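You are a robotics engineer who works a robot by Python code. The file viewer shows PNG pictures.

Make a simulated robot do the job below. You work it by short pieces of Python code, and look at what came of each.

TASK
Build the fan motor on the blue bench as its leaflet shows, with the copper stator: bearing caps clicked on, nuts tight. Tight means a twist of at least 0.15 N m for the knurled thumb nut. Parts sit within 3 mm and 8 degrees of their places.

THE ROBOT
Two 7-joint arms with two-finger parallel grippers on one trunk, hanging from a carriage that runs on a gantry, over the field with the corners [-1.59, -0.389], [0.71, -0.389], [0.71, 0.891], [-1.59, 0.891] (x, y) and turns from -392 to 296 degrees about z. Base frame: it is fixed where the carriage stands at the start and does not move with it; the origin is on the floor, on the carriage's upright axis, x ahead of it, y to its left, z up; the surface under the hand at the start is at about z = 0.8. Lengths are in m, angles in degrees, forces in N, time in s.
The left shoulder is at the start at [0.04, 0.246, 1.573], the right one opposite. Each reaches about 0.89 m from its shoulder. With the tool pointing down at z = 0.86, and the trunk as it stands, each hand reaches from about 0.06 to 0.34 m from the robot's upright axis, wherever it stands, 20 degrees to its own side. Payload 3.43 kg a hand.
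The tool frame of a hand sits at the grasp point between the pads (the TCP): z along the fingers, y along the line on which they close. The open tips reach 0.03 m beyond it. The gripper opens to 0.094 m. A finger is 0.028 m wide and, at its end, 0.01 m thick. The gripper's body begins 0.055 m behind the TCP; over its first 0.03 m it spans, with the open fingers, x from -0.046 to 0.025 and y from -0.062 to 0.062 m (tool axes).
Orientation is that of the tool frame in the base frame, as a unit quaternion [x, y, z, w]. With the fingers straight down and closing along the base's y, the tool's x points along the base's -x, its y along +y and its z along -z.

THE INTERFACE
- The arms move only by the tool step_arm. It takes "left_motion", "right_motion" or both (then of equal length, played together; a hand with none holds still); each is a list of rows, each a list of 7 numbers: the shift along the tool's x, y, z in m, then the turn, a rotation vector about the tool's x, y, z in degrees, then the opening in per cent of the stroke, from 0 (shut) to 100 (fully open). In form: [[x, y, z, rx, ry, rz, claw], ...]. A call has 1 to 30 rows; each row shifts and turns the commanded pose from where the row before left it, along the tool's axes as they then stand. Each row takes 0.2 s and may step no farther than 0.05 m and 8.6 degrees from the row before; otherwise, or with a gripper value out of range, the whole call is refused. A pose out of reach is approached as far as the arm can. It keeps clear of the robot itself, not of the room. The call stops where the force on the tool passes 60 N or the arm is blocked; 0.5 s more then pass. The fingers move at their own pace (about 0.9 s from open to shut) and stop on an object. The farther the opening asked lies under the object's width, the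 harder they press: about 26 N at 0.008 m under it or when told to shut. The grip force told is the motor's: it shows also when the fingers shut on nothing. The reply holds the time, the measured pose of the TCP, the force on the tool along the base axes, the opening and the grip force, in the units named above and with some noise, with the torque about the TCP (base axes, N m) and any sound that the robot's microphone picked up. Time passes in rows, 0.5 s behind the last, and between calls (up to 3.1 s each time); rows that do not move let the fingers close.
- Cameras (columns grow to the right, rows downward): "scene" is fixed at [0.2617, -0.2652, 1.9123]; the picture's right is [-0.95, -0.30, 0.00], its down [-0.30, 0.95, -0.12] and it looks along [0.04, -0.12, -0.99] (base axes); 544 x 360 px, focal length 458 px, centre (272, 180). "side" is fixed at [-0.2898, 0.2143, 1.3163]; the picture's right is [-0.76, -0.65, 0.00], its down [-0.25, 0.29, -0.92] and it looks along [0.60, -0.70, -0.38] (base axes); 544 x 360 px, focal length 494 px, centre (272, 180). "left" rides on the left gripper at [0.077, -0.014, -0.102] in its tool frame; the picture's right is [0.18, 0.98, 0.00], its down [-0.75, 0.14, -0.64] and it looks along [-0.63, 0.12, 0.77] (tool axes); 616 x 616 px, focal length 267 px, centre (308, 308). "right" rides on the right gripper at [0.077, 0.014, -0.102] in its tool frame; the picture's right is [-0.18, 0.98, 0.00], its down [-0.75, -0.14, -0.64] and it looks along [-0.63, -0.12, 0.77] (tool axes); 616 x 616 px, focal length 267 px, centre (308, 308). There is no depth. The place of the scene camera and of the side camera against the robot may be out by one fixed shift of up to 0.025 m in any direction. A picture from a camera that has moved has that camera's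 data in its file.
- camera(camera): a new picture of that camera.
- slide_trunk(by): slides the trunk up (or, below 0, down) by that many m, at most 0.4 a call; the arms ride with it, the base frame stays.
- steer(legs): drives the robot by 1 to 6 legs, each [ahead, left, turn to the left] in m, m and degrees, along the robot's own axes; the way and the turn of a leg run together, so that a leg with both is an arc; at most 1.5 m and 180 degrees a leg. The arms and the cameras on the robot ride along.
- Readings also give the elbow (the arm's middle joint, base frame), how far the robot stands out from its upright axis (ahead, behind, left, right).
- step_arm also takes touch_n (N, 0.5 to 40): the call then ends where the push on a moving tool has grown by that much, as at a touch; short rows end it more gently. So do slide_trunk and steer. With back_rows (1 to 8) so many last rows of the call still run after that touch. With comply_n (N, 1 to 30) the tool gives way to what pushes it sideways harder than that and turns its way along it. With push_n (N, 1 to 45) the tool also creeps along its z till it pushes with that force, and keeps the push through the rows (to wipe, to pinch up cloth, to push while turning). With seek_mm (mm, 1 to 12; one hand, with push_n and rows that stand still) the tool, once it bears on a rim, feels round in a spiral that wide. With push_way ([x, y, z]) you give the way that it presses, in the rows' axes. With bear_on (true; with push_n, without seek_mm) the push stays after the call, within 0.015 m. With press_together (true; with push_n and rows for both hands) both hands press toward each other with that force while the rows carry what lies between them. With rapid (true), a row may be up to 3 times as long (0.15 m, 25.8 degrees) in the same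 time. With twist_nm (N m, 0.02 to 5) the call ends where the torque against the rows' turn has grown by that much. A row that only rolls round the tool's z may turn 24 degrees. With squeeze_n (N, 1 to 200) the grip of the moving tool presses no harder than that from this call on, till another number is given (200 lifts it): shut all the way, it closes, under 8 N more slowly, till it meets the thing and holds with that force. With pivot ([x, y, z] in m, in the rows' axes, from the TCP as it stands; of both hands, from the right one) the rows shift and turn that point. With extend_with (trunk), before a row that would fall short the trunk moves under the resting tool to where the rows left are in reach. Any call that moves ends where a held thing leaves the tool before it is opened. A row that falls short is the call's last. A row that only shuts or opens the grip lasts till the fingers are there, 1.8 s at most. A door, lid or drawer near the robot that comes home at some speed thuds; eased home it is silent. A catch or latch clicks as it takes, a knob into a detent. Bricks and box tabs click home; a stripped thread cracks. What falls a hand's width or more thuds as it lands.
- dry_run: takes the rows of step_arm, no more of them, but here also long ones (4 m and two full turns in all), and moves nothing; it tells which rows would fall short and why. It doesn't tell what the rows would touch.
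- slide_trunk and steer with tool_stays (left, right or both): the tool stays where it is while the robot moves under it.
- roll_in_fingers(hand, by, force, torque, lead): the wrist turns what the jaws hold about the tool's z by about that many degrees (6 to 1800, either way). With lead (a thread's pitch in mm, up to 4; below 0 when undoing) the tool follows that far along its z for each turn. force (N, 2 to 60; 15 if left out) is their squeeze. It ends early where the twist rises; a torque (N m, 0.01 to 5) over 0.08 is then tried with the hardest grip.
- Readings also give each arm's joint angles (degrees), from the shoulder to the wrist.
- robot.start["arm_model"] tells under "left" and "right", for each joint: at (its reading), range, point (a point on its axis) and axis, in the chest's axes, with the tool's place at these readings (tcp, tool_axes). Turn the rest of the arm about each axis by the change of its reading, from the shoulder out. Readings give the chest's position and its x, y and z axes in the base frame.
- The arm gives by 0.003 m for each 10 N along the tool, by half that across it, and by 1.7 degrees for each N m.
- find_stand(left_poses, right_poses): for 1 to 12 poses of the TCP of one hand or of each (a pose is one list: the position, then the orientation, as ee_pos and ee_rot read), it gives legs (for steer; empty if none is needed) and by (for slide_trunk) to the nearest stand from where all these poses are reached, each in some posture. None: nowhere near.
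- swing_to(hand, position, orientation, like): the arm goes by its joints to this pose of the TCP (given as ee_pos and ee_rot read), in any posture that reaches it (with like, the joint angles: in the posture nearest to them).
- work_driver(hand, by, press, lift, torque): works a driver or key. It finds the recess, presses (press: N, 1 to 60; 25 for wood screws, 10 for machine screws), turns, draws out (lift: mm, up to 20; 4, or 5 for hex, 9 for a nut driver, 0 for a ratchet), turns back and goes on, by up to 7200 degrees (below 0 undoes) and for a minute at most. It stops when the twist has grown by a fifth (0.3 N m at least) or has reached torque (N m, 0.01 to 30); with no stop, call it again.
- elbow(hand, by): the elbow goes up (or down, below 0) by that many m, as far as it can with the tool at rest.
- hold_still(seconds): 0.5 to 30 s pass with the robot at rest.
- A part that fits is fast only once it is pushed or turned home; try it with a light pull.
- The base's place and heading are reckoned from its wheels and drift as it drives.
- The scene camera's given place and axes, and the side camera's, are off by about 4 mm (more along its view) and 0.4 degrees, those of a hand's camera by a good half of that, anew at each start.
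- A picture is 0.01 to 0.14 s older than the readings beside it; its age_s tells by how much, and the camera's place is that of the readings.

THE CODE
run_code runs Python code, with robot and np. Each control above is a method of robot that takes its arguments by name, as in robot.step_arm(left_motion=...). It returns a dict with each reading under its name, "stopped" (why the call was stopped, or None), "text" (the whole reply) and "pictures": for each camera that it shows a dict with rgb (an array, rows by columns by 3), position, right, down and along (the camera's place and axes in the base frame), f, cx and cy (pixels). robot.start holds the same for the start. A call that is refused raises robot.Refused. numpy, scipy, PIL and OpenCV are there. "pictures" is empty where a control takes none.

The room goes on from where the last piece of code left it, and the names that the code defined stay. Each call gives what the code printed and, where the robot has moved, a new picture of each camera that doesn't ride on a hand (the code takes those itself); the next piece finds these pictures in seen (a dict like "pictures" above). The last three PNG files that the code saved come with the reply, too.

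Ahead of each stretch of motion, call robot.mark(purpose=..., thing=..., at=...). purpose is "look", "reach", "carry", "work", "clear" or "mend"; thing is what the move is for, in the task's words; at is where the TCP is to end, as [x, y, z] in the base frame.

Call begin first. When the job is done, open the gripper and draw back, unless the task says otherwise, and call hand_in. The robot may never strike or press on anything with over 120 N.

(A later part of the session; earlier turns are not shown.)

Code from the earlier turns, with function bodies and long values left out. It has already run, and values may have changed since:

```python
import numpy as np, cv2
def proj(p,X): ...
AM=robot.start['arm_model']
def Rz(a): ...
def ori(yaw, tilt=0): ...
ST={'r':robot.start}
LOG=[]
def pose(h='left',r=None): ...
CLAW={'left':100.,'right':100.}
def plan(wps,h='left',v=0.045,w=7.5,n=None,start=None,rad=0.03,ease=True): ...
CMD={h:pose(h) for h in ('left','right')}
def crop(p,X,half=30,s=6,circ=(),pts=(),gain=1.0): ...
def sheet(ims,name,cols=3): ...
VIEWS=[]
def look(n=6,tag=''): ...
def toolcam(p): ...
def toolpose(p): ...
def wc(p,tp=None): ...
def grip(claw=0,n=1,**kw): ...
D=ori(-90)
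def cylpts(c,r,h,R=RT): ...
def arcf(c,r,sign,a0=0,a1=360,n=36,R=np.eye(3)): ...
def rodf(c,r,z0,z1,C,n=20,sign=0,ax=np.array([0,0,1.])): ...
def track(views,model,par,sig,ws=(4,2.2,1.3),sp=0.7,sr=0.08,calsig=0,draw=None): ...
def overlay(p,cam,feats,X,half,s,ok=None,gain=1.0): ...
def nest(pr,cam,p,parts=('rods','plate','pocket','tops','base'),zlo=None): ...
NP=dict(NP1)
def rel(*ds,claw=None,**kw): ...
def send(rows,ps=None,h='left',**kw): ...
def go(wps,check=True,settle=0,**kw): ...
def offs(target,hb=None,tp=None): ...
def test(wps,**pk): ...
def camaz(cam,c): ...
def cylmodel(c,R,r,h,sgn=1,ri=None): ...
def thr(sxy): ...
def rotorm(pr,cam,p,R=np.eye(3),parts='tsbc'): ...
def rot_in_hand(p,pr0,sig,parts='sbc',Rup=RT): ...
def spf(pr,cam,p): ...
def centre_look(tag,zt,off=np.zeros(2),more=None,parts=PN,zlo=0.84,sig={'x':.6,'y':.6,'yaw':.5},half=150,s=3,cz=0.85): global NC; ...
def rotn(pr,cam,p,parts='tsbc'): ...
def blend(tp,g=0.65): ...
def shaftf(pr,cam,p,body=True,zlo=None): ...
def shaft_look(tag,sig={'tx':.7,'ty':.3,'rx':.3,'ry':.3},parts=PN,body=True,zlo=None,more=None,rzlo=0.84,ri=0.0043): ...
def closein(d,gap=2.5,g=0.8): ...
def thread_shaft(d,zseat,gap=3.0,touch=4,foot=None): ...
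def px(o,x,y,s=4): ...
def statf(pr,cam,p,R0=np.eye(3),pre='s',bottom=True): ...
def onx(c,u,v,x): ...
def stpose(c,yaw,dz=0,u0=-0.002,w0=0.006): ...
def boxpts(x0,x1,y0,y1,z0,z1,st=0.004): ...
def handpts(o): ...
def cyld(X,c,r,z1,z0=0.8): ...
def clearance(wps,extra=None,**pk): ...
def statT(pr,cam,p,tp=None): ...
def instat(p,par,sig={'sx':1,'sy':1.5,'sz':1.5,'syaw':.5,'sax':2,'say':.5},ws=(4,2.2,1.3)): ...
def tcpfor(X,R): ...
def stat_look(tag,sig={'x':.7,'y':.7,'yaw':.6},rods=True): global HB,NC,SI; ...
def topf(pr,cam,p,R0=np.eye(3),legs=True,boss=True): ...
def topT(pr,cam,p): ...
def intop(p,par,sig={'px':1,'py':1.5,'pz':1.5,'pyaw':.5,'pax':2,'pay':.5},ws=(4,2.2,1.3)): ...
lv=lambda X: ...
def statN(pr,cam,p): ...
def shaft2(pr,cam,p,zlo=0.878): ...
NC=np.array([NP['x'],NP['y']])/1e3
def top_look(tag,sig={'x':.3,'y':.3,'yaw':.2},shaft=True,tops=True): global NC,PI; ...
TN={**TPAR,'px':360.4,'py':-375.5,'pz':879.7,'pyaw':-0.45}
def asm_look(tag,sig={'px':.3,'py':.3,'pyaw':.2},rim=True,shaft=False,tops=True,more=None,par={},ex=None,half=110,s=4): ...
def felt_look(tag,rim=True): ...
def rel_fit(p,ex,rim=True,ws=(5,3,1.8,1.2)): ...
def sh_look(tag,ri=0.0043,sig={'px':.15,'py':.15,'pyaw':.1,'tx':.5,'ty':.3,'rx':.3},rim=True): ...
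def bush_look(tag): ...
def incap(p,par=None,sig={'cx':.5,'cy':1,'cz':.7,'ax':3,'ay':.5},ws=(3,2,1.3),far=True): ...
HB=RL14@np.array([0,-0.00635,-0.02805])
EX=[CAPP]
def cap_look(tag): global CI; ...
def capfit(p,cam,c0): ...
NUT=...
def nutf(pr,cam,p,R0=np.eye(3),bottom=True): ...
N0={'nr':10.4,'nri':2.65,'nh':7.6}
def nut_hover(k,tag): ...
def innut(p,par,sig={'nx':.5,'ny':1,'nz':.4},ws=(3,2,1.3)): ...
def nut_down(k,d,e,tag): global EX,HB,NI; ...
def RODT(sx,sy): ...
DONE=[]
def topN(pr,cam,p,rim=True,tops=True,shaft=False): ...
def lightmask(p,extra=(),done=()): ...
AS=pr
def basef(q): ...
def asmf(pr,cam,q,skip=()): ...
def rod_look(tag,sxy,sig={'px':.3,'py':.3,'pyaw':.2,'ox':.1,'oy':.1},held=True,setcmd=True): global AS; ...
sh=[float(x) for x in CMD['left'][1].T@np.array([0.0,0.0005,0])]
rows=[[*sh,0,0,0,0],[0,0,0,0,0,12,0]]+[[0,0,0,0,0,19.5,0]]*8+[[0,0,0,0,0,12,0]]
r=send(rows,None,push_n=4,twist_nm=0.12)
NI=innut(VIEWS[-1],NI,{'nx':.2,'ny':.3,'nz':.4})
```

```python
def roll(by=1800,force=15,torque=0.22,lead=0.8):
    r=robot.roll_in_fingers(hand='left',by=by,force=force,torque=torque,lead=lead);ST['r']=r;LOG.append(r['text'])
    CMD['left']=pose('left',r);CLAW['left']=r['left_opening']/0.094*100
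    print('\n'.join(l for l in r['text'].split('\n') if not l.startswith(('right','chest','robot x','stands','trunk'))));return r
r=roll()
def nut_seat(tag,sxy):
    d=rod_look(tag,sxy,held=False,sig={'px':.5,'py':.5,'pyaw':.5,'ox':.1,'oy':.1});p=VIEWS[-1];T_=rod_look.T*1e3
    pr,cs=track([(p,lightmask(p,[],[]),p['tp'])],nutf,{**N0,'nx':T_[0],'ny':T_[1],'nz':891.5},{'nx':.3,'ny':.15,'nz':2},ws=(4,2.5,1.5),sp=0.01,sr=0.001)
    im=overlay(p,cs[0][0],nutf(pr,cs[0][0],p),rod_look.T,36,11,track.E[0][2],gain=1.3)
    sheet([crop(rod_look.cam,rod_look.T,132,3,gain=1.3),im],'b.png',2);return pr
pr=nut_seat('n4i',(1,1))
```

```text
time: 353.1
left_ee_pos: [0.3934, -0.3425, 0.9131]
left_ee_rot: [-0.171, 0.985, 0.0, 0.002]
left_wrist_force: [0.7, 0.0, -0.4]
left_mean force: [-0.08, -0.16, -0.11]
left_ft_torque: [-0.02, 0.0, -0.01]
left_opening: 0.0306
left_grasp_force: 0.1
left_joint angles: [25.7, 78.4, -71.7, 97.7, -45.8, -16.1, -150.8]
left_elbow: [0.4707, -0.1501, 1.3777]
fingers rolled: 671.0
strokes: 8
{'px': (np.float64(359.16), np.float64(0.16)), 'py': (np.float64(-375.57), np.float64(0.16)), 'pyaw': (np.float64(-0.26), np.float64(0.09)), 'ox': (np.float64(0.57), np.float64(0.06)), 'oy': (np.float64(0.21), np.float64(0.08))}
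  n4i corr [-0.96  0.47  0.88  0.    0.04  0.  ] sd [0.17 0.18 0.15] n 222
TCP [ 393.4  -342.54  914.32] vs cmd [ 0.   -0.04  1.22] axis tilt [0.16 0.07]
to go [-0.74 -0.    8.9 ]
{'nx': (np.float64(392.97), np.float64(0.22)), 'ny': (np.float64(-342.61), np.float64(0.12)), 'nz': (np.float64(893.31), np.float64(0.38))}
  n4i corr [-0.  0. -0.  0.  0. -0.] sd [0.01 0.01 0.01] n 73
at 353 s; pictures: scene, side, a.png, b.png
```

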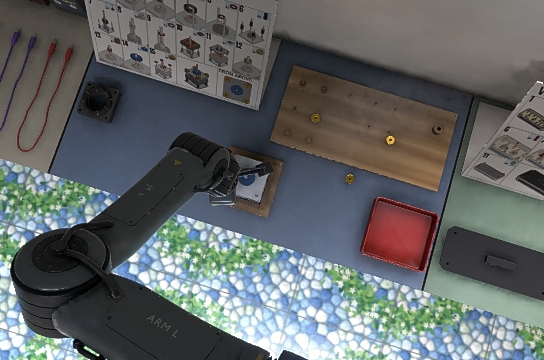

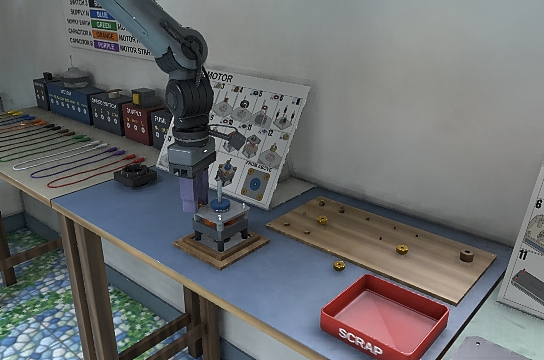

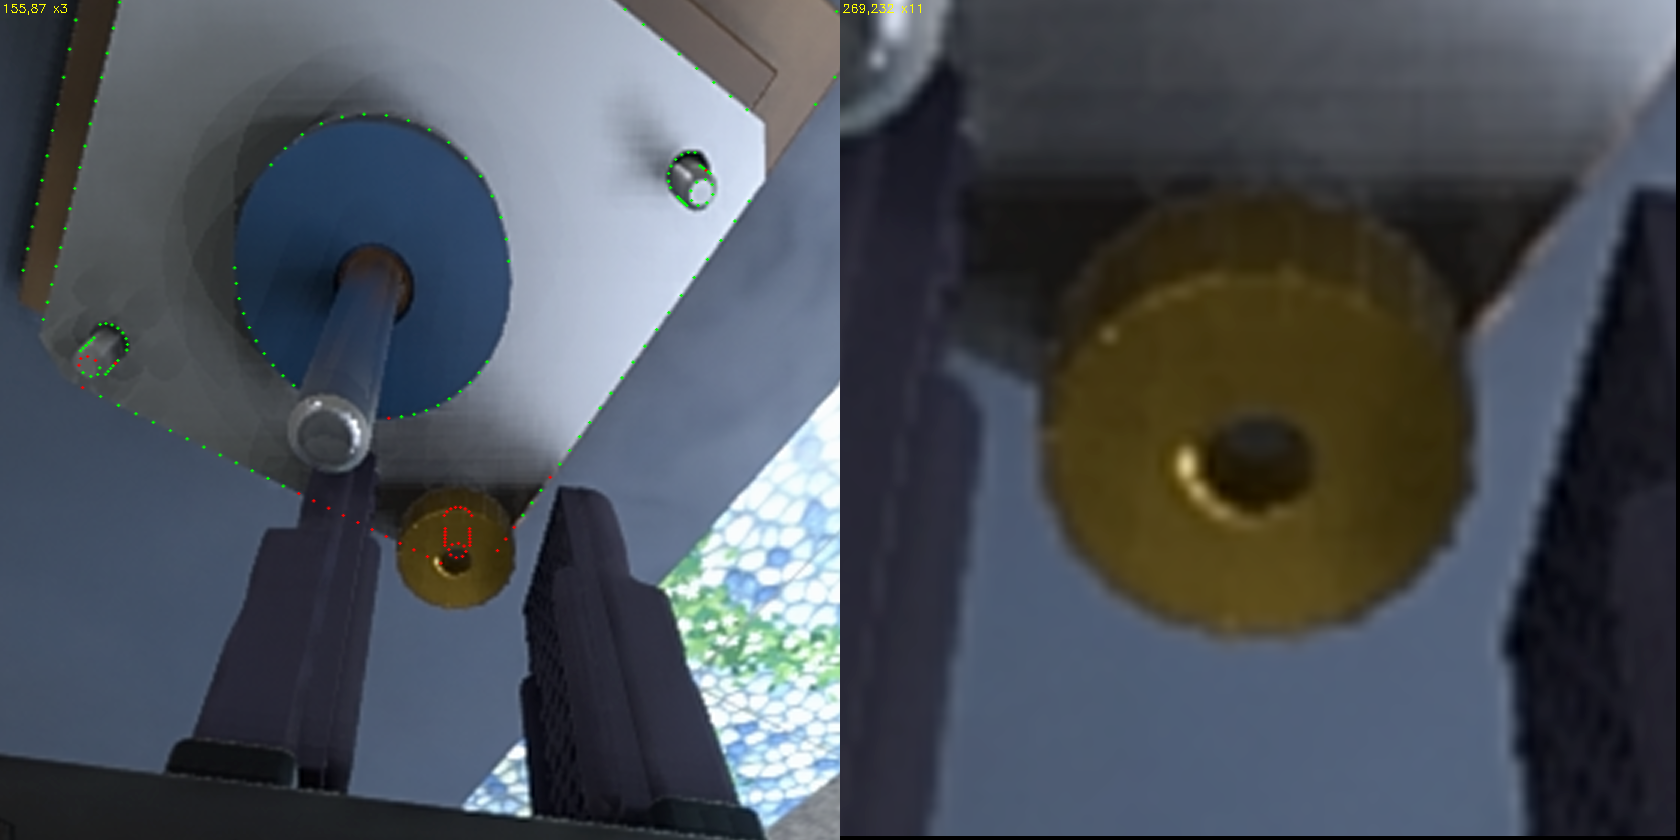

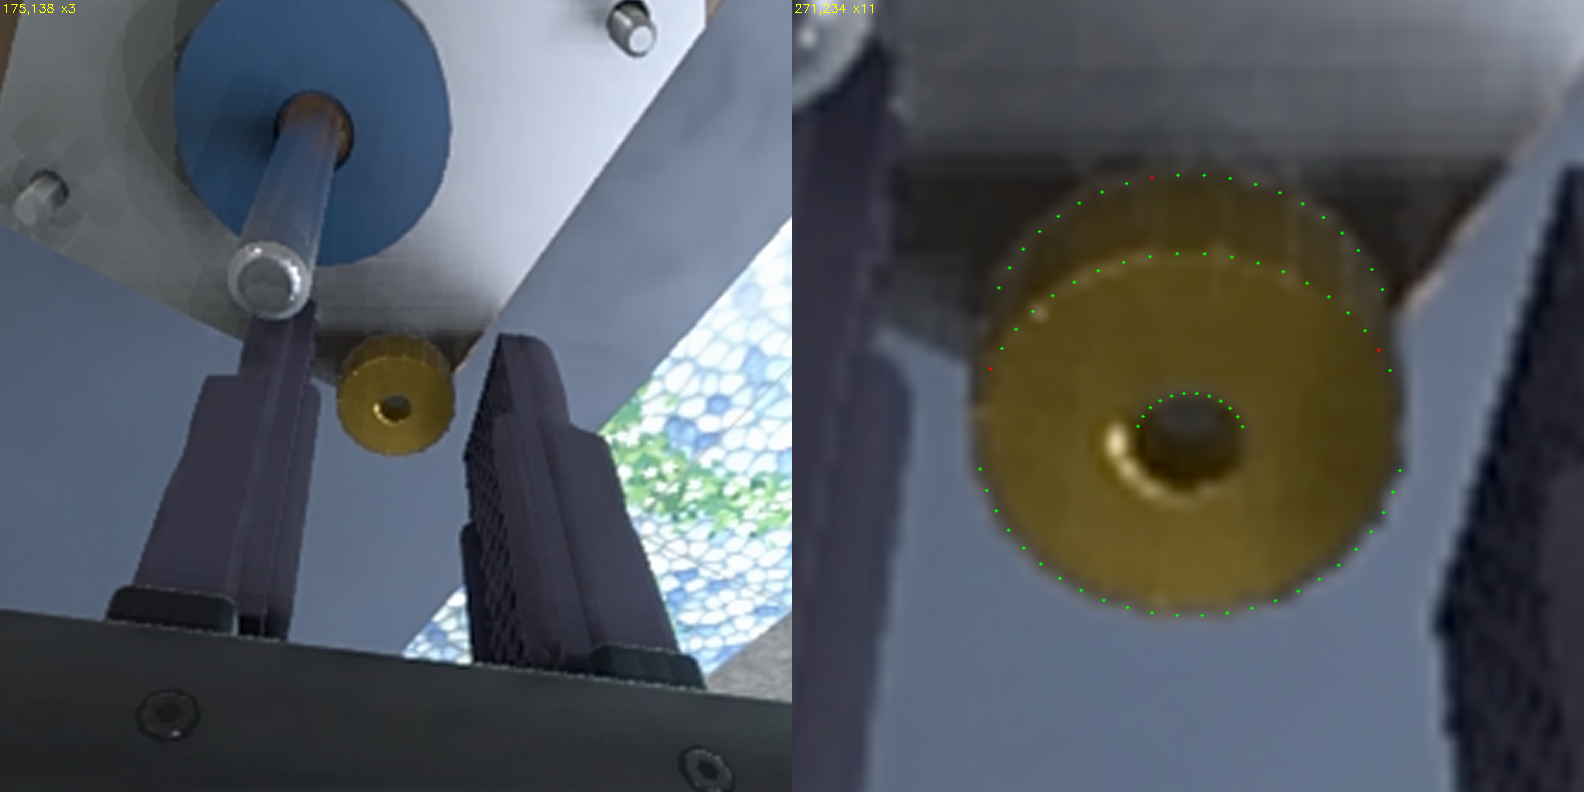

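```python
print(repr(r['stopped']))
def turnrows(deg,claw,step=24,ease=True):
    s=np.sign(deg);deg=abs(deg);n=int(np.ceil(deg/step+ (1 if ease else 0)));w=np.ones(n)
    if ease and n>2: w[0]=w[-1]=0.5
    return [[0,0,0,0,0,float(s*deg*x/w.sum()),claw] for x in w]
def room():
    l=[l for l in ST['r']['text'].split('\n') if 'allow' in l and l.startswith('left')]
    return eval(l[0].split('of:')[1]) if l else None
def yawnow():
    x=-pose('left')[1][:,0];return np.degrees(np.arctan2(x[1],x[0]))
print(yawnow())
rows=turnrows(-300,27)
print(robot.dry_run(left_motion=rows+turnrows(300,27))['text'][:200])
r=send(rows,None)
r=grip(0,squeeze_n=16)
print(room(),yawnow())
d=rod_look('n4j',(1,1));NI=innut(VIEWS[-1],{**NI,'nz':-21.5},{'nx':.2,'ny':.5,'nz':1.5});im0=innut.im;z0=VIEWS[-1]['tp'][0][2]*1e3+NI['nz']
r=send(turnrows(300,0),None,push_n=3,twist_nm=0.12)
print(room(),yawnow())
d=rod_look('n4k',(1,1));NI=innut(VIEWS[-1],NI,{'nx':.2,'ny':.5,'nz':1.5});z1=VIEWS[-1]['tp'][0][2]*1e3+NI['nz']
print('nut top',z0,z1);sheet([im0,innut.im],'b.png',2)
```

```text
None
19.69732205400711
every row is in reach
t 356.4 pos [ 393.4 -343.8  913.7] err [-0.  -1.3 -0.6] [0.14 0.04 0.42] F [1.5, 0.3, -0.5] T [0.0, 0.02, 0.01] open 0.0249 grip 0.1 q [1.8, 74.6, -41.5, 96.8, -52.2, -19.9, 145.0] 
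t 357.1 pos [ 393.4 -343.5  913.6] err [-0.  -1.  -0.7] [-0.01 -0.03 -0.05] F [0.4, 0.0, -0.7] T [0.01, -0.02, -0.01] open 0.02 grip 14.7 q [1.8, 74.7, -41.6, 96.8, -52.2, -19.9, 144.6] 
[320.0, -30.0] -40.34817563511986
{'px': (np.float64(359.1), np.float64(0.14)), 'py': (np.float64(-375.77), np.float64(0.18)), 'pyaw': (np.float64(-0.27), np.float64(0.1)), 'ox': (np.float64(0.59), np.float64(0.07)), 'oy': (np.float64(0.17), np.float64(0.09))}
  n4j corr [-0.62  0.17  0.08 -0.    0.01 -0.04] sd [0.16 0.18 0.2 ] n 209
TCP [ 393.22 -343.13  913.99] vs cmd [-0.18 -0.59 -0.33] axis tilt [0.23 0.05]
to go [-0.57  0.46  9.23]
{'nx': (np.float64(0.02), np.float64(0.13)), 'ny': (np.float64(0.41), np.float64(0.36)), 'nz': (np.float64(-21.25), np.float64(0.61))}
  n4j corr [-0. -0.  0.  0. -0. -0.] sd [0. 0. 0.] n 64
t 360.8 pos [ 393.  -343.8  912.1] err [0. 0. 0.] [0. 0. 0.] F [1.4, 0.6, 2.4] T [0.03, 0.02, 0.03] open 0.0199 grip 14.4 q [21.3, 77.9, -66.4, 97.6, -46.6, -16.9, -151.8] 
[20.0, -330.0] 19.226767492332733
{'px': (np.float64(358.97), np.float64(0.14)), 'py': (np.float64(-375.63), np.float64(0.14)), 'pyaw': (np.float64(-0.44), np.float64(0.08)), 'ox': (np.float64(0.63), np.float64(0.06)), 'oy': (np.float64(0.09), np.float64(0.08))}
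  n4k corr [-0.74  1.19  0.59  0.02  0.02  0.03] sd [0.15 0.17 0.14] n 218
TCP [ 393.13 -342.72  913.44] vs cmd [0.13 1.08 1.34] axis tilt [ 0.37 -0.04]
to go [-0.63 -0.04  9.77]
{'nx': (np.float64(0.05), np.float64(0.15)), 'ny': (np.float64(0.57), np.float64(0.4)), 'nz': (np.float64(-20.64), np.float64(0.62))}
  n4k corr [-0. -0.  0.  0.  0. -0.] sd [0. 0. 0.] n 62
nut top 892.7402821826106 892.8055160288382
at 361 s; pictures: scene, side, a.png, b.png
```

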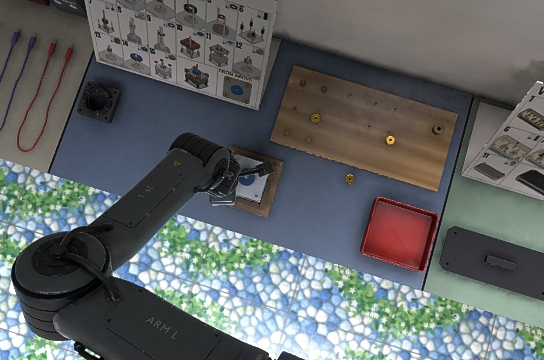

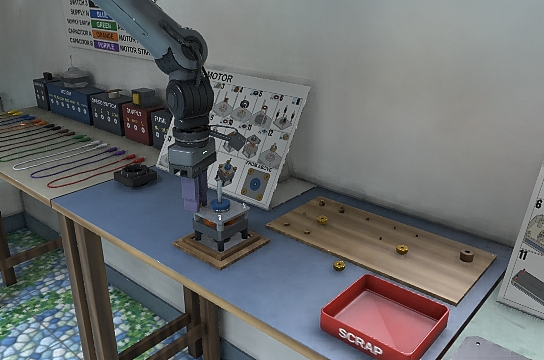

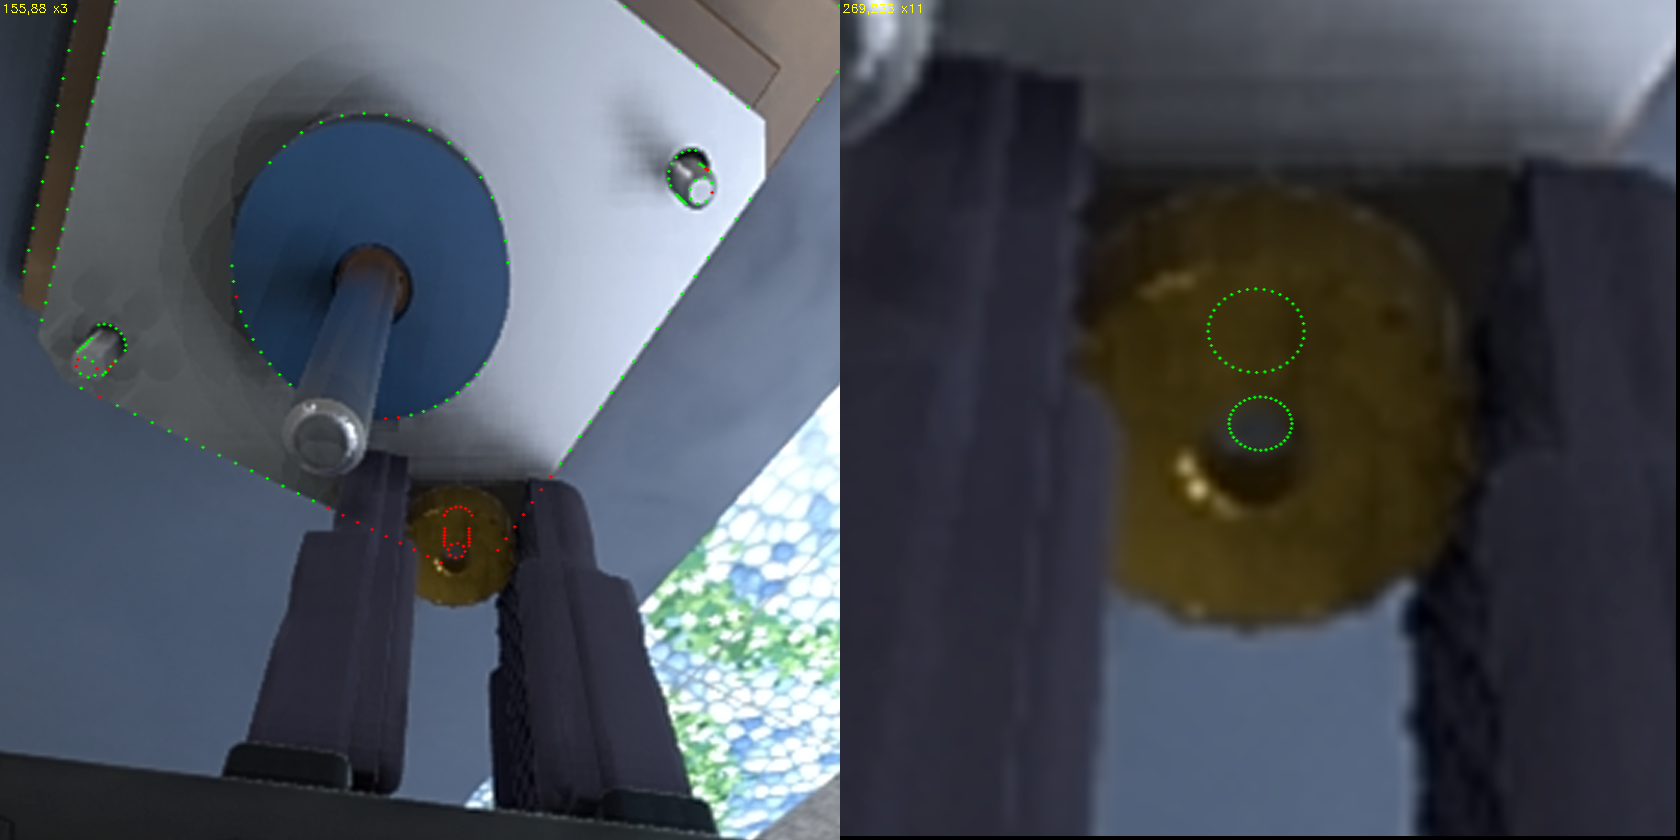

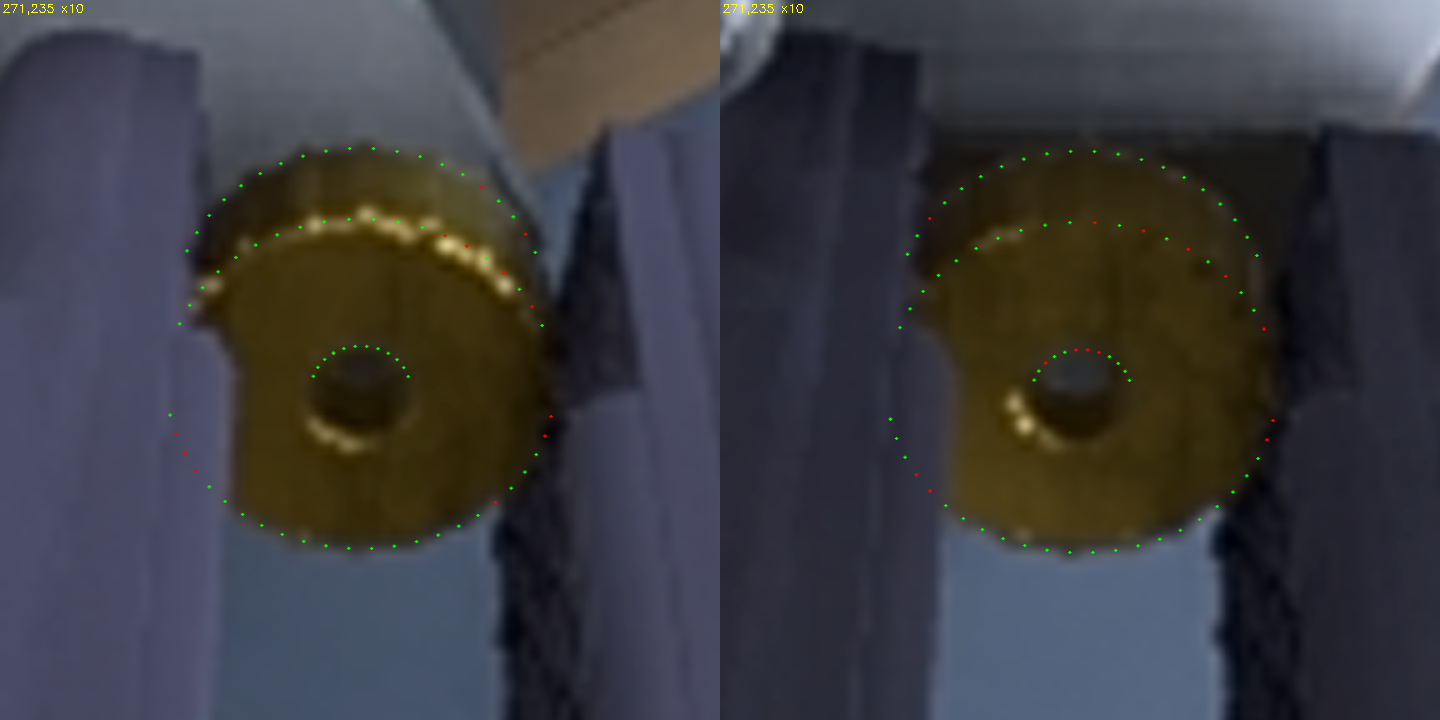

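```python
def regrip(back,shift=(0,0,0),sq=16):
    sh=[float(x) for x in CMD['left'][1].T@np.array(shift)/1e3]
    r=send([[0,0,0,0,0,0,27],[*sh,0,0,0,27]]+turnrows(-back,27)+[[0,0,0,0,0,0,0]],None,squeeze_n=sq);return r
def stroke(deg=300,tw=0.12):
    y0=yawnow();r=send(turnrows(deg,0),None,push_n=3,twist_nm=tw)
    print('turned',round((y0-yawnow())%360),'room',room());return r
def centre_shift(d,ztarget):
    return (0.7*d[0],0.7*d[1],0.8*(ztarget-VIEWS[-1]['tp'][0][2]*1e3))
for i in range(3):
    regrip(300,centre_shift(d,914.5))
    r=stroke()
    d=rod_look(f'n4l{i}',(1,1))
    if r['stopped']: break
print(r['text'])
```

```text
t 365.5 pos [ 392.  -344.1  912.9] err [-0.7 -1.4 -1.4] [0.32 0.24 0.28] F [-1.4, 1.7, 0.5] T [0.0, 0.02, 0.05] open 0.0201 grip 14.4 q [-0.8, 73.7, -37.9, 96.6, -53.3, -20.6, 143.7] 
t 369.3 pos [ 391.6 -343.   911.3] err [0. 0. 0.] [0. 0. 0.] F [0.0, 0.0, 3.3] T [0.0, 0.0, 0.01] open 0.0193 grip 13.9 q [19.9, 77.5, -64.8, 97.2, -46.8, -16.7, -151.9] 
turned 300 room [20.0, -330.0]
{'px': (np.float64(359.4), np.float64(0.14)), 'py': (np.float64(-376.03), np.float64(0.15)), 'pyaw': (np.float64(-0.61), np.float64(0.09)), 'ox': (np.float64(0.55), np.float64(0.07)), 'oy': (np.float64(0.14), np.float64(0.08))}
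  n4l0 corr [-0.84  0.66  0.8  -0.02 -0.    0.01] sd [0.15 0.17 0.15] n 209
TCP [ 392.01 -343.19  911.97] vs cmd [ 0.41 -0.19  0.67] axis tilt [-0.02 -0.02]
to go [ 1.18 -0.02 11.25]
t 373.9 pos [ 393.  -342.5  911.8] err [ 0.2  0.7 -2.2] [0.15 0.07 0.28] F [0.5, 0.6, 0.8] T [-0.04, 0.02, 0.03] open 0.0201 grip 14.4 q [-3.4, 72.8, -34.4, 96.2, -53.8, -20.8, 142.8] 
t 376.0 pos [ 393.5 -343.3  910.8] err [0. 0. 0.] [0. 0. 0.] F [0.4, 0.0, 0.8] T [-0.03, 0.02, -0.09] open 0.019 grip 15.0 q [5.7, 75.4, -47.0, 96.5, -50.5, -18.8, 33.8] STOP
   > stopped in row 6 (left hand): the torque grew by the amount asked; the commanded pose is now the measured one
turned 112 room [210.0, -140.0]
{'px': (np.float64(359.3), np.float64(0.23)), 'py': (np.float64(-376.05), np.float64(0.28)), 'pyaw': (np.float64(-0.65), np.float64(0.19)), 'ox': (np.float64(0.55), np.float64(0.1)), 'oy': (np.float64(0.14), np.float64(0.1))}
  n4l1 corr [ 0.58 -0.44  0.15 -0.    0.01  0.02] sd [0.18 0.26 0.49] n 67
TCP [ 394.05 -343.53  911.27] vs cmd [ 0.55 -0.23  0.47] axis tilt [0.02 0.06]
to go [-0.71  0.21 11.95]
time: 376.0
left_ee_pos: [0.3935, -0.3433, 0.9108]
left_ee_rot: [0.97, 0.244, 0.0, 0.0]
left_wrist_force: [0.4, 0.0, 0.8]
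left_ft_torque: [-0.03, 0.02, -0.09]
left_opening: 0.019
left_grasp_force: 15.0
left_joint angles: [5.7, 75.4, -47.0, 96.5, -50.5, -18.8, 33.8]
left_elbow: [0.4671, -0.1293, 1.3543]
right_ee_pos: [-0.4075, -0.3774, 1.067]
right_ee_rot: [0.689, 0.704, -0.12, 0.126]
right_wrist_force: [0.2, 0.0, 0.0]
right_ft_torque: [0.03, -0.02, 0.0]
right_opening: 0.0937
right_grasp_force: 0.2
right_joint angles: [2.5, 76.2, -32.9, 139.0, -61.9, -46.0, 128.8]
right_elbow: [-0.6698, -0.1529, 1.3665]
left joints allow a turn about the tool's z of: [210.0, -140.0]
trunk travel left (down, up): [-0.614, 0.167]
robot x, y, heading: [-0.1019, -0.0694, -88.7]
stands out: [0.336, 0.094, 0.638, 0.648]
chest position: [-0.1022, -0.0724, 1.461]
chest axes: [[0.0205, -0.9998, 0.0], [0.9998, 0.0205, 0.0], [0.0, 0.0, 1.0]]
stopped in row 6 (left hand): the torque grew by the amount asked; the commanded pose is now the measured one
at 376 s; pictures: scene, side, a.png
```

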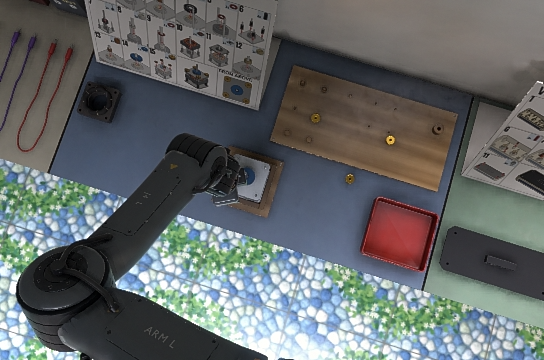

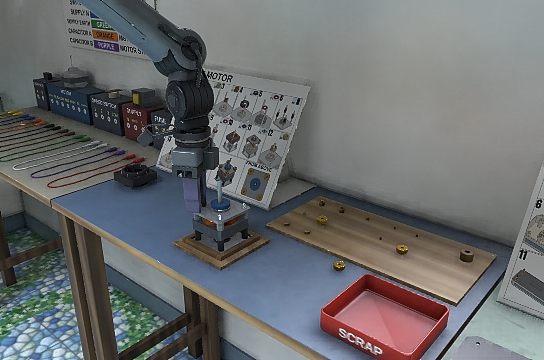

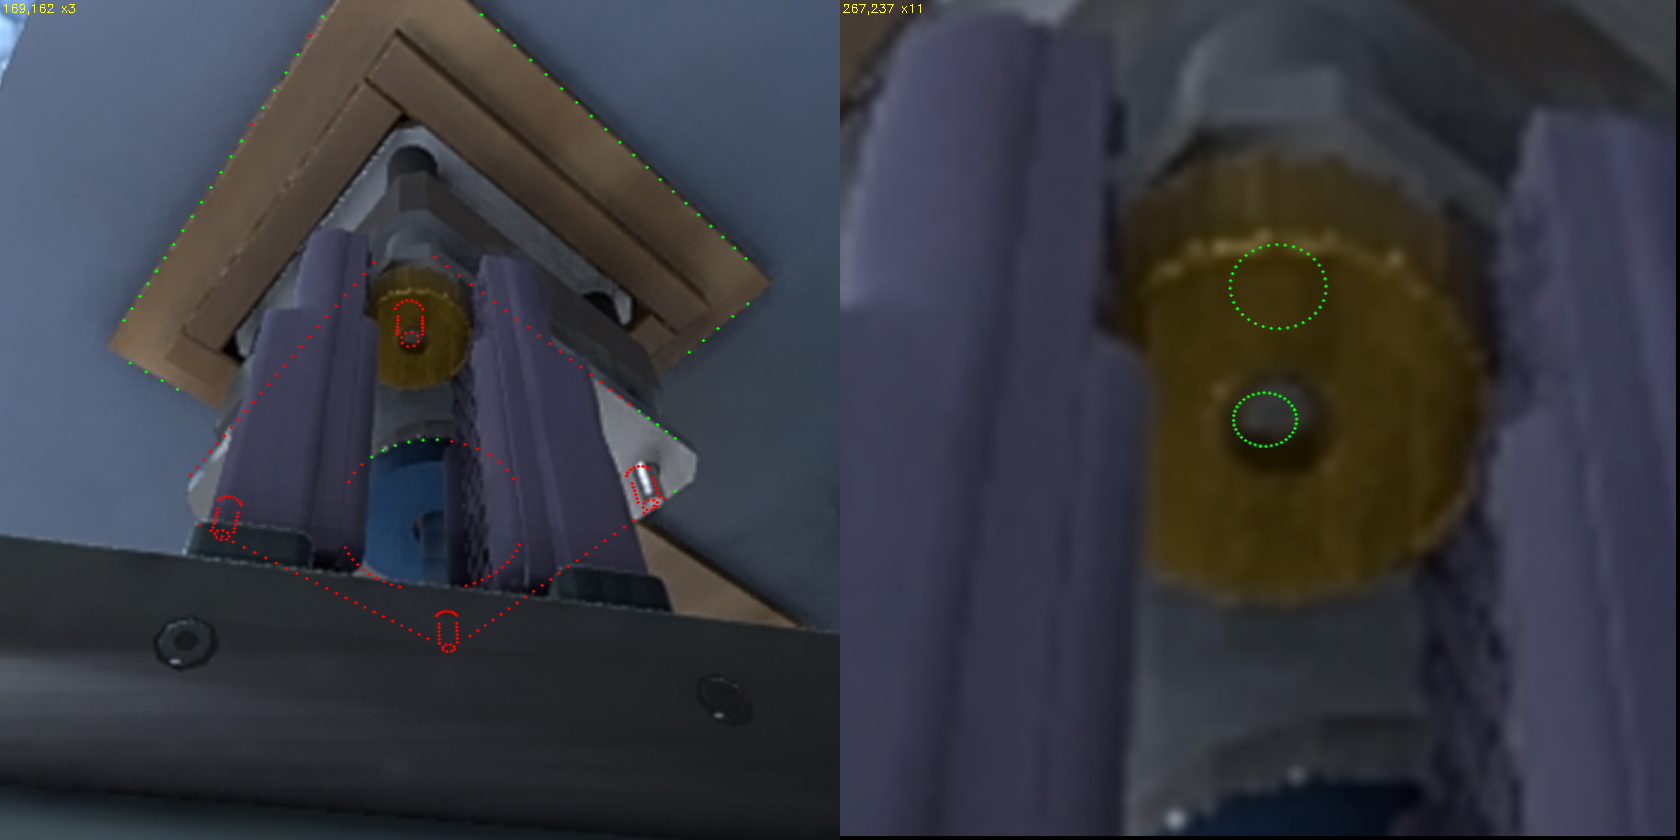

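```python
def tq(n=4):
    out=[]
    for i in range(n):
        r=robot.camera(camera='left')
        if 'left_ft_torque' in r: out.append(r['left_ft_torque'][2])
    return out
r=send([[0,0,0,0,0,0,0]]*2,None,squeeze_n=200)
t0=r['left_ft_torque'][2];print(tq())
y0=yawnow()
r=send([[0,0,0,0,0,2.5,0]]*24,None,twist_nm=float(max(0.1,0.26-t0)))
print('turned',round((y0-yawnow())%360,1),r['left_ft_torque'],tq())
```

```text
t 376.5 pos [ 393.5 -343.3  910.8] err [-0.5  0.2 -0.5] [0.   0.   0.25] F [-0.5, 0.3, 0.0] T [0.0, -0.02, -0.09] open 0.0186 grip 25.4 q [5.7, 75.4, -46.9, 96.5, -50.5, -18.8, 34.1] 
[]
t 382.0 pos [ 394.  -343.2  910.8] err [0. 0. 0.] [0. 0. 0.] F [1.0, 0.6, -0.2] T [-0.02, 0.0, 0.0] open 0.0187 grip 25.6 q [8.2, 75.9, -50.1, 96.5, -49.8, -18.2, 0.9] STOP
   > stopped in row 15 (left hand): the torque grew by the amount asked; the commanded pose is now the measured one
turned 33.5 [-0.02, 0.0, 0.0] []
at 382 s; pictures: scene, side
```

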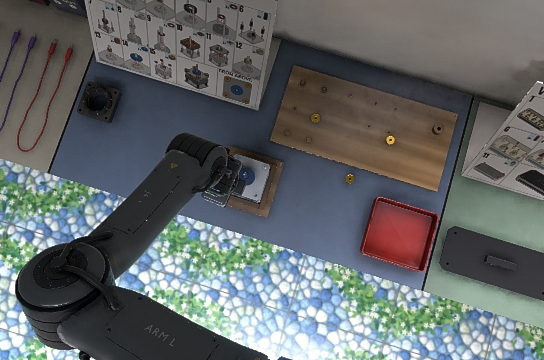

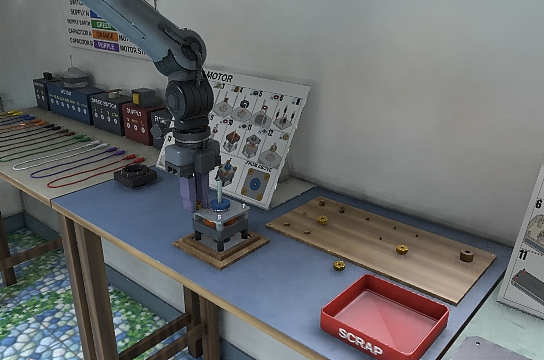

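```python
r=send([[0,0,0,0,0,1.0,0]]*2+[[0,0,0,0,0,0,0]]*2,None)
print(r['left_ft_torque'],r['left_mean force'])
p=look(tag='n4m');sheet([p['rgb'],crop(toolcam(p),[0,0,0.022],36,11,gain=1.3)],'a.png',2)
```

```text
t 382.8 pos [ 393.  -342.8  910.5] err [-1.   0.4 -0.3] [0.25 0.33 0.62] F [-1.5, 2.4, 4.8] T [0.07, 0.03, 0.3] open 0.0187 grip 25.5 q [8.4, 75.8, -50.2, 96.2, -50.1, -18.0, -0.5] 
[0.07, 0.03, 0.3] [-1.22, 2.17, 2.7]
at 383 s; pictures: scene, side, a.png
```

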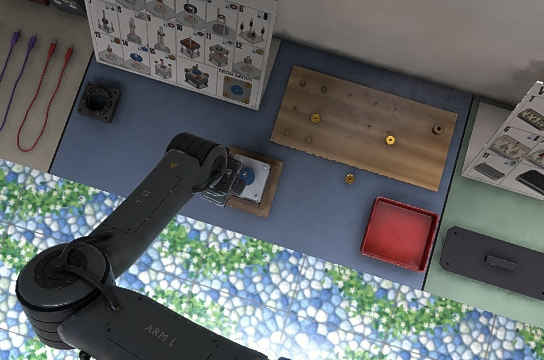

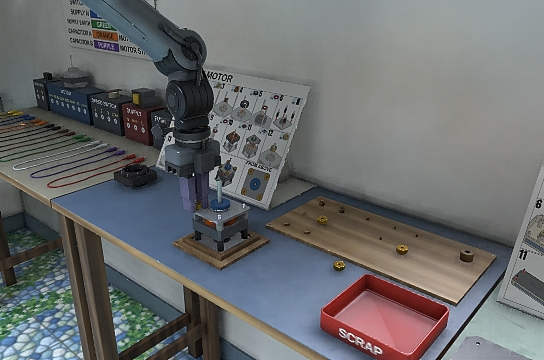

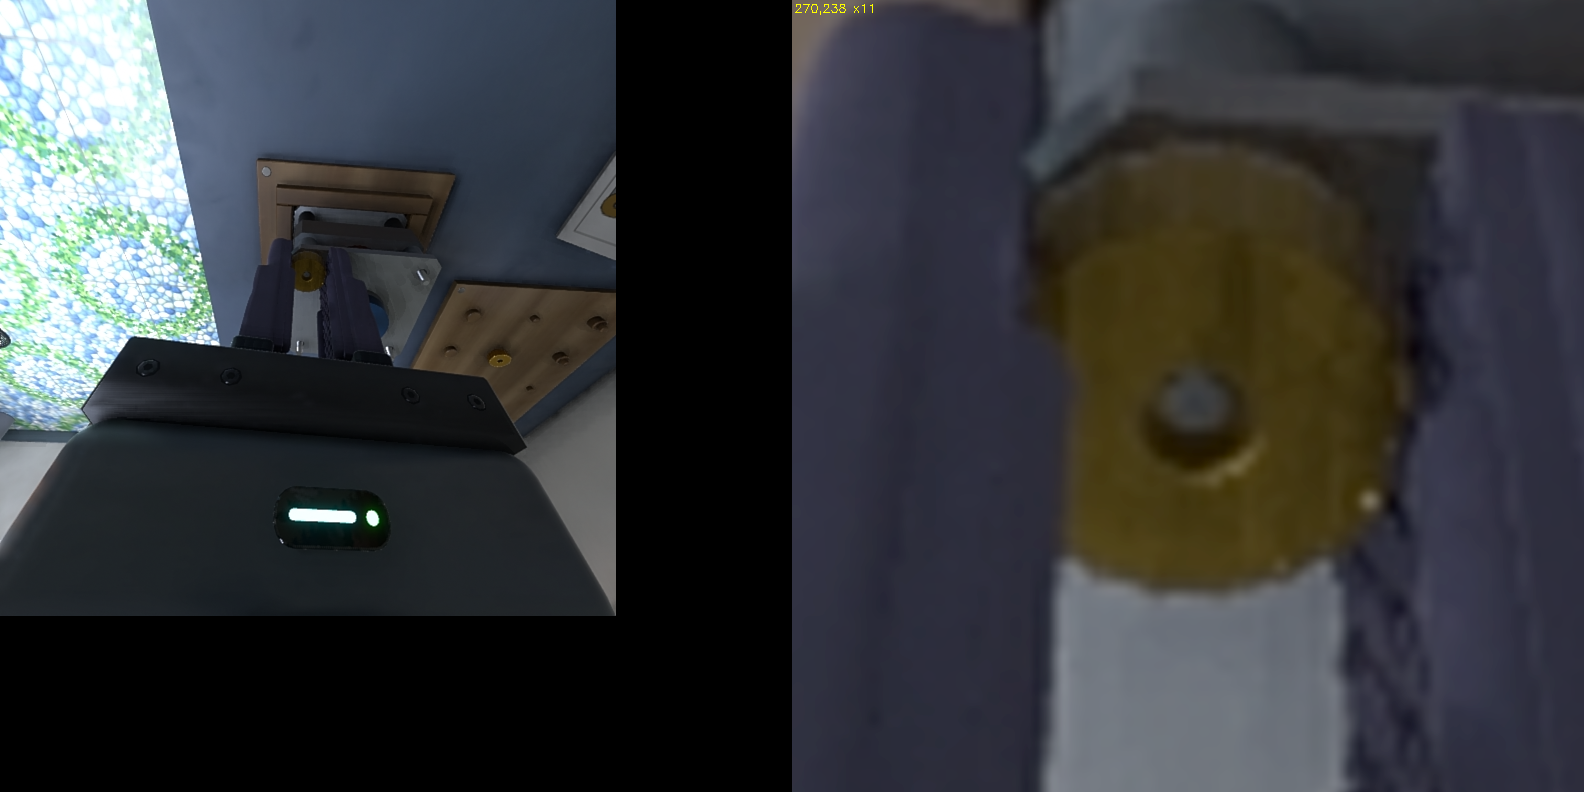

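```python
DONE=[(1,1)];NUT[3][:2]=[0.1293,-0.4531]
def nut_down(k,d,e,tag,g=0.25):
    global NI,HB,EX
    v=d+g*np.clip(e,-3,3)
    r=rel((v[0]*.6,v[1]*.6,v[2]*.42),(v[0]*.4,v[1]*.4,v[2]*.38),(0,0,v[2]*.2),claw=[37,35,33])
    d,e=nut_hover(k,tag+'b');L=D@CMD['left'][1].T@d
    if abs(L[1])>0.9 or abs(L[0])>3 or L[2]>2.5 or L[2]<-2.5:
        print('correcting');r=rel(tuple(d*0.8));d,e=nut_hover(k,tag+'c');L=D@CMD['left'][1].T@d
    r=grip(0,squeeze_n=200)
    p=look(tag=tag+'d');NI=innut(p,{**N0,'nx':0,'ny':L[1],'nz':d[2]-23})
    HB=D.T@np.array([NI['nx'],NI['ny'],NI['nz']-11])/1e3;EX=[cylpts(D.T@np.array([NI['nx'],NI['ny'],NI['nz']])/1e3,0.0112,0.009)]
    sheet([p['rgb'],innut.im],'a.png',2);print('HB',HB*1e3)
robot.mark(purpose='clear',thing='knurled thumb nut',at=[0.394,-0.335,0.96])
r=grip(27)
CMD['left']=pose('left');pc,Rc_=CMD['left'];y0=yawnow();print(y0)
Pn=NUT[3]+[0,0,0.023]
wM=[(pc+[0.001,0.001,0.03],Rc_,27),(pc+[0.0,0.012,0.07],ori(y0+12),32),(np.array([0.29,-0.35,0.985]),ori(-135),38),(Pn+[0.01,0.005,0.06],D,38),(Pn+[0,0,0.022],D,38)]
clearance(wM,rad=0.025)
if test(wM,rad=0.025):
    robot.mark(purpose='reach',thing='knurled thumb nut',at=[float(x) for x in Pn])
    r=go(wM,rad=0.025)
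    d,e=nut_hover(3,'n3a')
```

```text
t 384.4 pos [ 393.1 -342.7  910.5] err [-0.9  0.5 -0.3] [0.25 0.33 0.62] F [1.2, -0.2, 0.0] T [0.01, 0.0, -0.02] open 0.0257 grip 0.1 q [8.4, 75.8, -50.2, 96.3, -50.0, -18.0, -0.5] 
173.57740019550775
[[ 11  12  19  14  13  13  16  24  37  53  67  89 101 118 140 161 170]
 [ 10  22  45  58  62  64  65  64  64  64  65  72  88 105 124 133 136]
 [ 87 109 134 147 152 152 153 153 148 137 123 109  95  81  65  40  26]]
17 every row is in reach
t 388.3 pos [ 129.1 -453.4  855.7] err [-0.2 -0.3 -0.3] [-0.32 -0.49 -0.49] F [-0.2, -0.7, -0.7] T [-0.02, -0.01, 0.03] open 0.0361 grip 0.1 q [24.9, 34.8, -54.6, 81.7, -66.0, -45.8, 108.0] 
{'nx': (np.float64(128.59), np.float64(0.15)), 'ny': (np.float64(-453.7), np.float64(0.11))}
  n3a corr [ 0.  0.  0. -0. -0. -0.] sd [0.01 0.01 0.01] n 73
to go [ -0.83  -0.38 -22.22] err [ 0.12 -0.22  0.22]
at 388 s; pictures: scene, side, a.png
```

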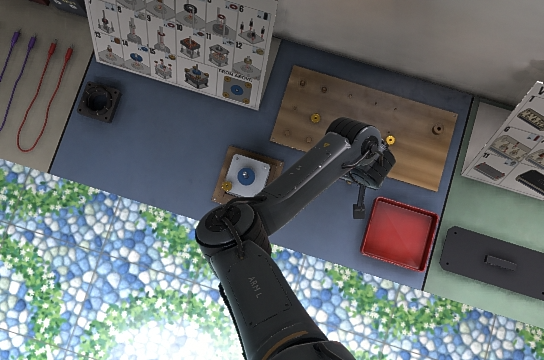

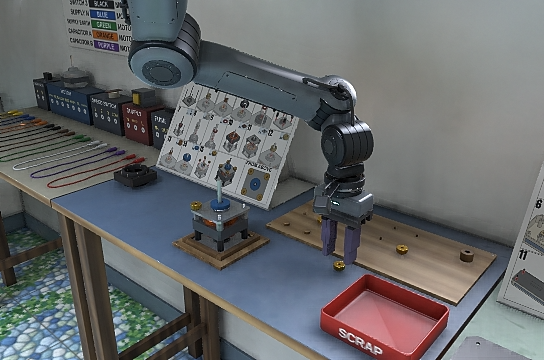

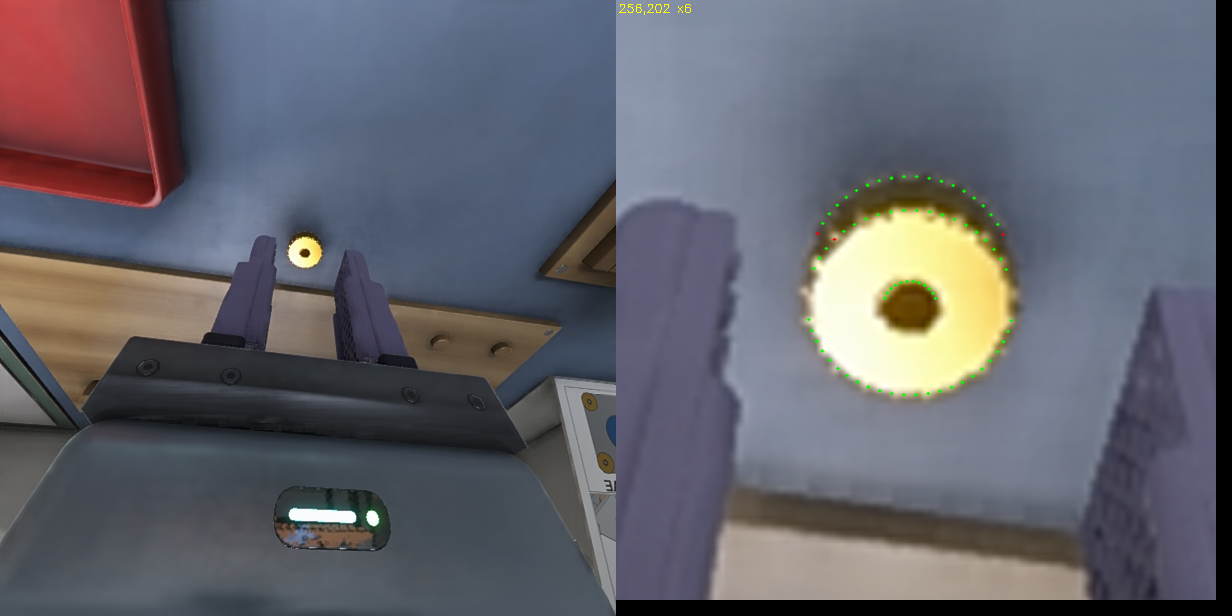

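```python
def nut_down(k,d,e,tag,g=0.25,R=D):
    global NI,HB,EX
    v=(d+g*np.clip(e,-3,3))/1e3;tp=toolpose(VIEWS[-1]);CMD['left']=(CMD['left'][0],tp[1])
    r=go([(CMD['left'][0]+v,R,33)],n=4)
    d,e=nut_hover(k,tag+'b');L=D@CMD['left'][1].T@d
    if abs(L[1])>0.9 or abs(L[0])>3 or L[2]>2.5 or L[2]<-2.5:
        print('correcting');r=rel(tuple(d*0.8));d,e=nut_hover(k,tag+'c');L=D@CMD['left'][1].T@d
    r=grip(0,squeeze_n=200)
    p=look(tag=tag+'d');NI=innut(p,{**N0,'nx':0,'ny':L[1],'nz':d[2]-23})
    HB=D.T@np.array([NI['nx'],NI['ny'],NI['nz']-11])/1e3;EX=[cylpts(D.T@np.array([NI['nx'],NI['ny'],NI['nz']])/1e3,0.0112,0.009)]
    sheet([p['rgb'],innut.im],'a.png',2);print('HB',HB*1e3)
nut_down(3,d+[0,0,0.7],e,'n3')
RS=ori(-45);T_=RODT(-1,-1)+np.array([AS['ox'],AS['oy'],0])/1e3;pc=CMD['left'][0]
wN=[(pc+[0.003,0.0,0.05],D,0),(np.array([0.27,-0.425,0.945]),ori(-55),0),(tcpfor(T_+[-0.002,-0.002,0.022],RS),RS,0),(tcpfor(T_+[0,0,0.013],RS),RS,0)]
clearance([(w[0],w[1],21) for w in wN],extra=cylpts(HB,0.006,0.003),rad=0.025)
rows,ps=plan(wN,rad=0.025);print(len(rows),robot.dry_run(left_motion=rows+[[0,0,0,0,0,300/15,0]]*15)['text'][:300])
```

```text
t 389.6 pos [ 128.9 -451.5  833.6] err [ 0.3  2.3 -1.2] [ 0.08  0.08 -0.16] F [-0.7, -0.6, -0.8] T [-0.01, 0.0, -0.02] open 0.0313 grip 0.1 q [24.5, 33.5, -55.7, 77.4, -61.4, -44.3, 103.8] 
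{'nx': (np.float64(128.78), np.float64(0.13)), 'ny': (np.float64(-452.87), np.float64(0.11))}
  n3b corr [ 0. -0.  0.  0. -0.  0.] sd [0.01 0.01 0.01] n 75
to go [-0.22 -1.06 -0.51] err [ 0.38  1.95 -0.24]
correcting
t 390.1 pos [ 127.4 -452.7  834.2] err [-1.4 -0.   0.1] [ 0.08  0.08 -0.16] F [-0.9, -0.5, -0.3] T [-0.02, 0.02, 0.0] open 0.0313 grip 0.0 q [24.6, 33.3, -55.7, 77.1, -61.4, -44.4, 103.7] 
{'nx': (np.float64(128.44), np.float64(0.15)), 'ny': (np.float64(-452.66), np.float64(0.11))}
  n3c corr [ 0. -0.  0. -0. -0. -0.] sd [0.01 0.01 0.01] n 73
to go [ 0.53  0.42 -0.67] err [-0.91 -0.42  0.57]
t 390.8 pos [ 128.2 -453.9  834. ] err [ 0.3 -0.8 -0.7] [ 0.08  0.08 -0.16] F [0.4, 0.1, 0.8] T [-0.01, 0.0, 0.03] open 0.0187 grip 25.8 q [24.6, 33.4, -55.7, 77.2, -61.4, -44.3, 103.7] 
{'nx': (np.float64(-0.3), np.float64(0.16)), 'ny': (np.float64(-0.09), np.float64(0.25)), 'nz': (np.float64(-23.77), np.float64(0.37))}
  n3d corr [ 0.  0. -0. -0.  0.  0.] sd [0. 0. 0.] n 64
HB [-0.08703074 -0.29608747 34.77198727]
[[173 166 143 121 101  83  70  45  19  13]
 [136 136 123 109  90  69  45  28  19  10]
 [  3  26  50  63  74  85  96 105 108 100]]
10 every row is in reach
at 391 s; pictures: scene, side, a.png
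```

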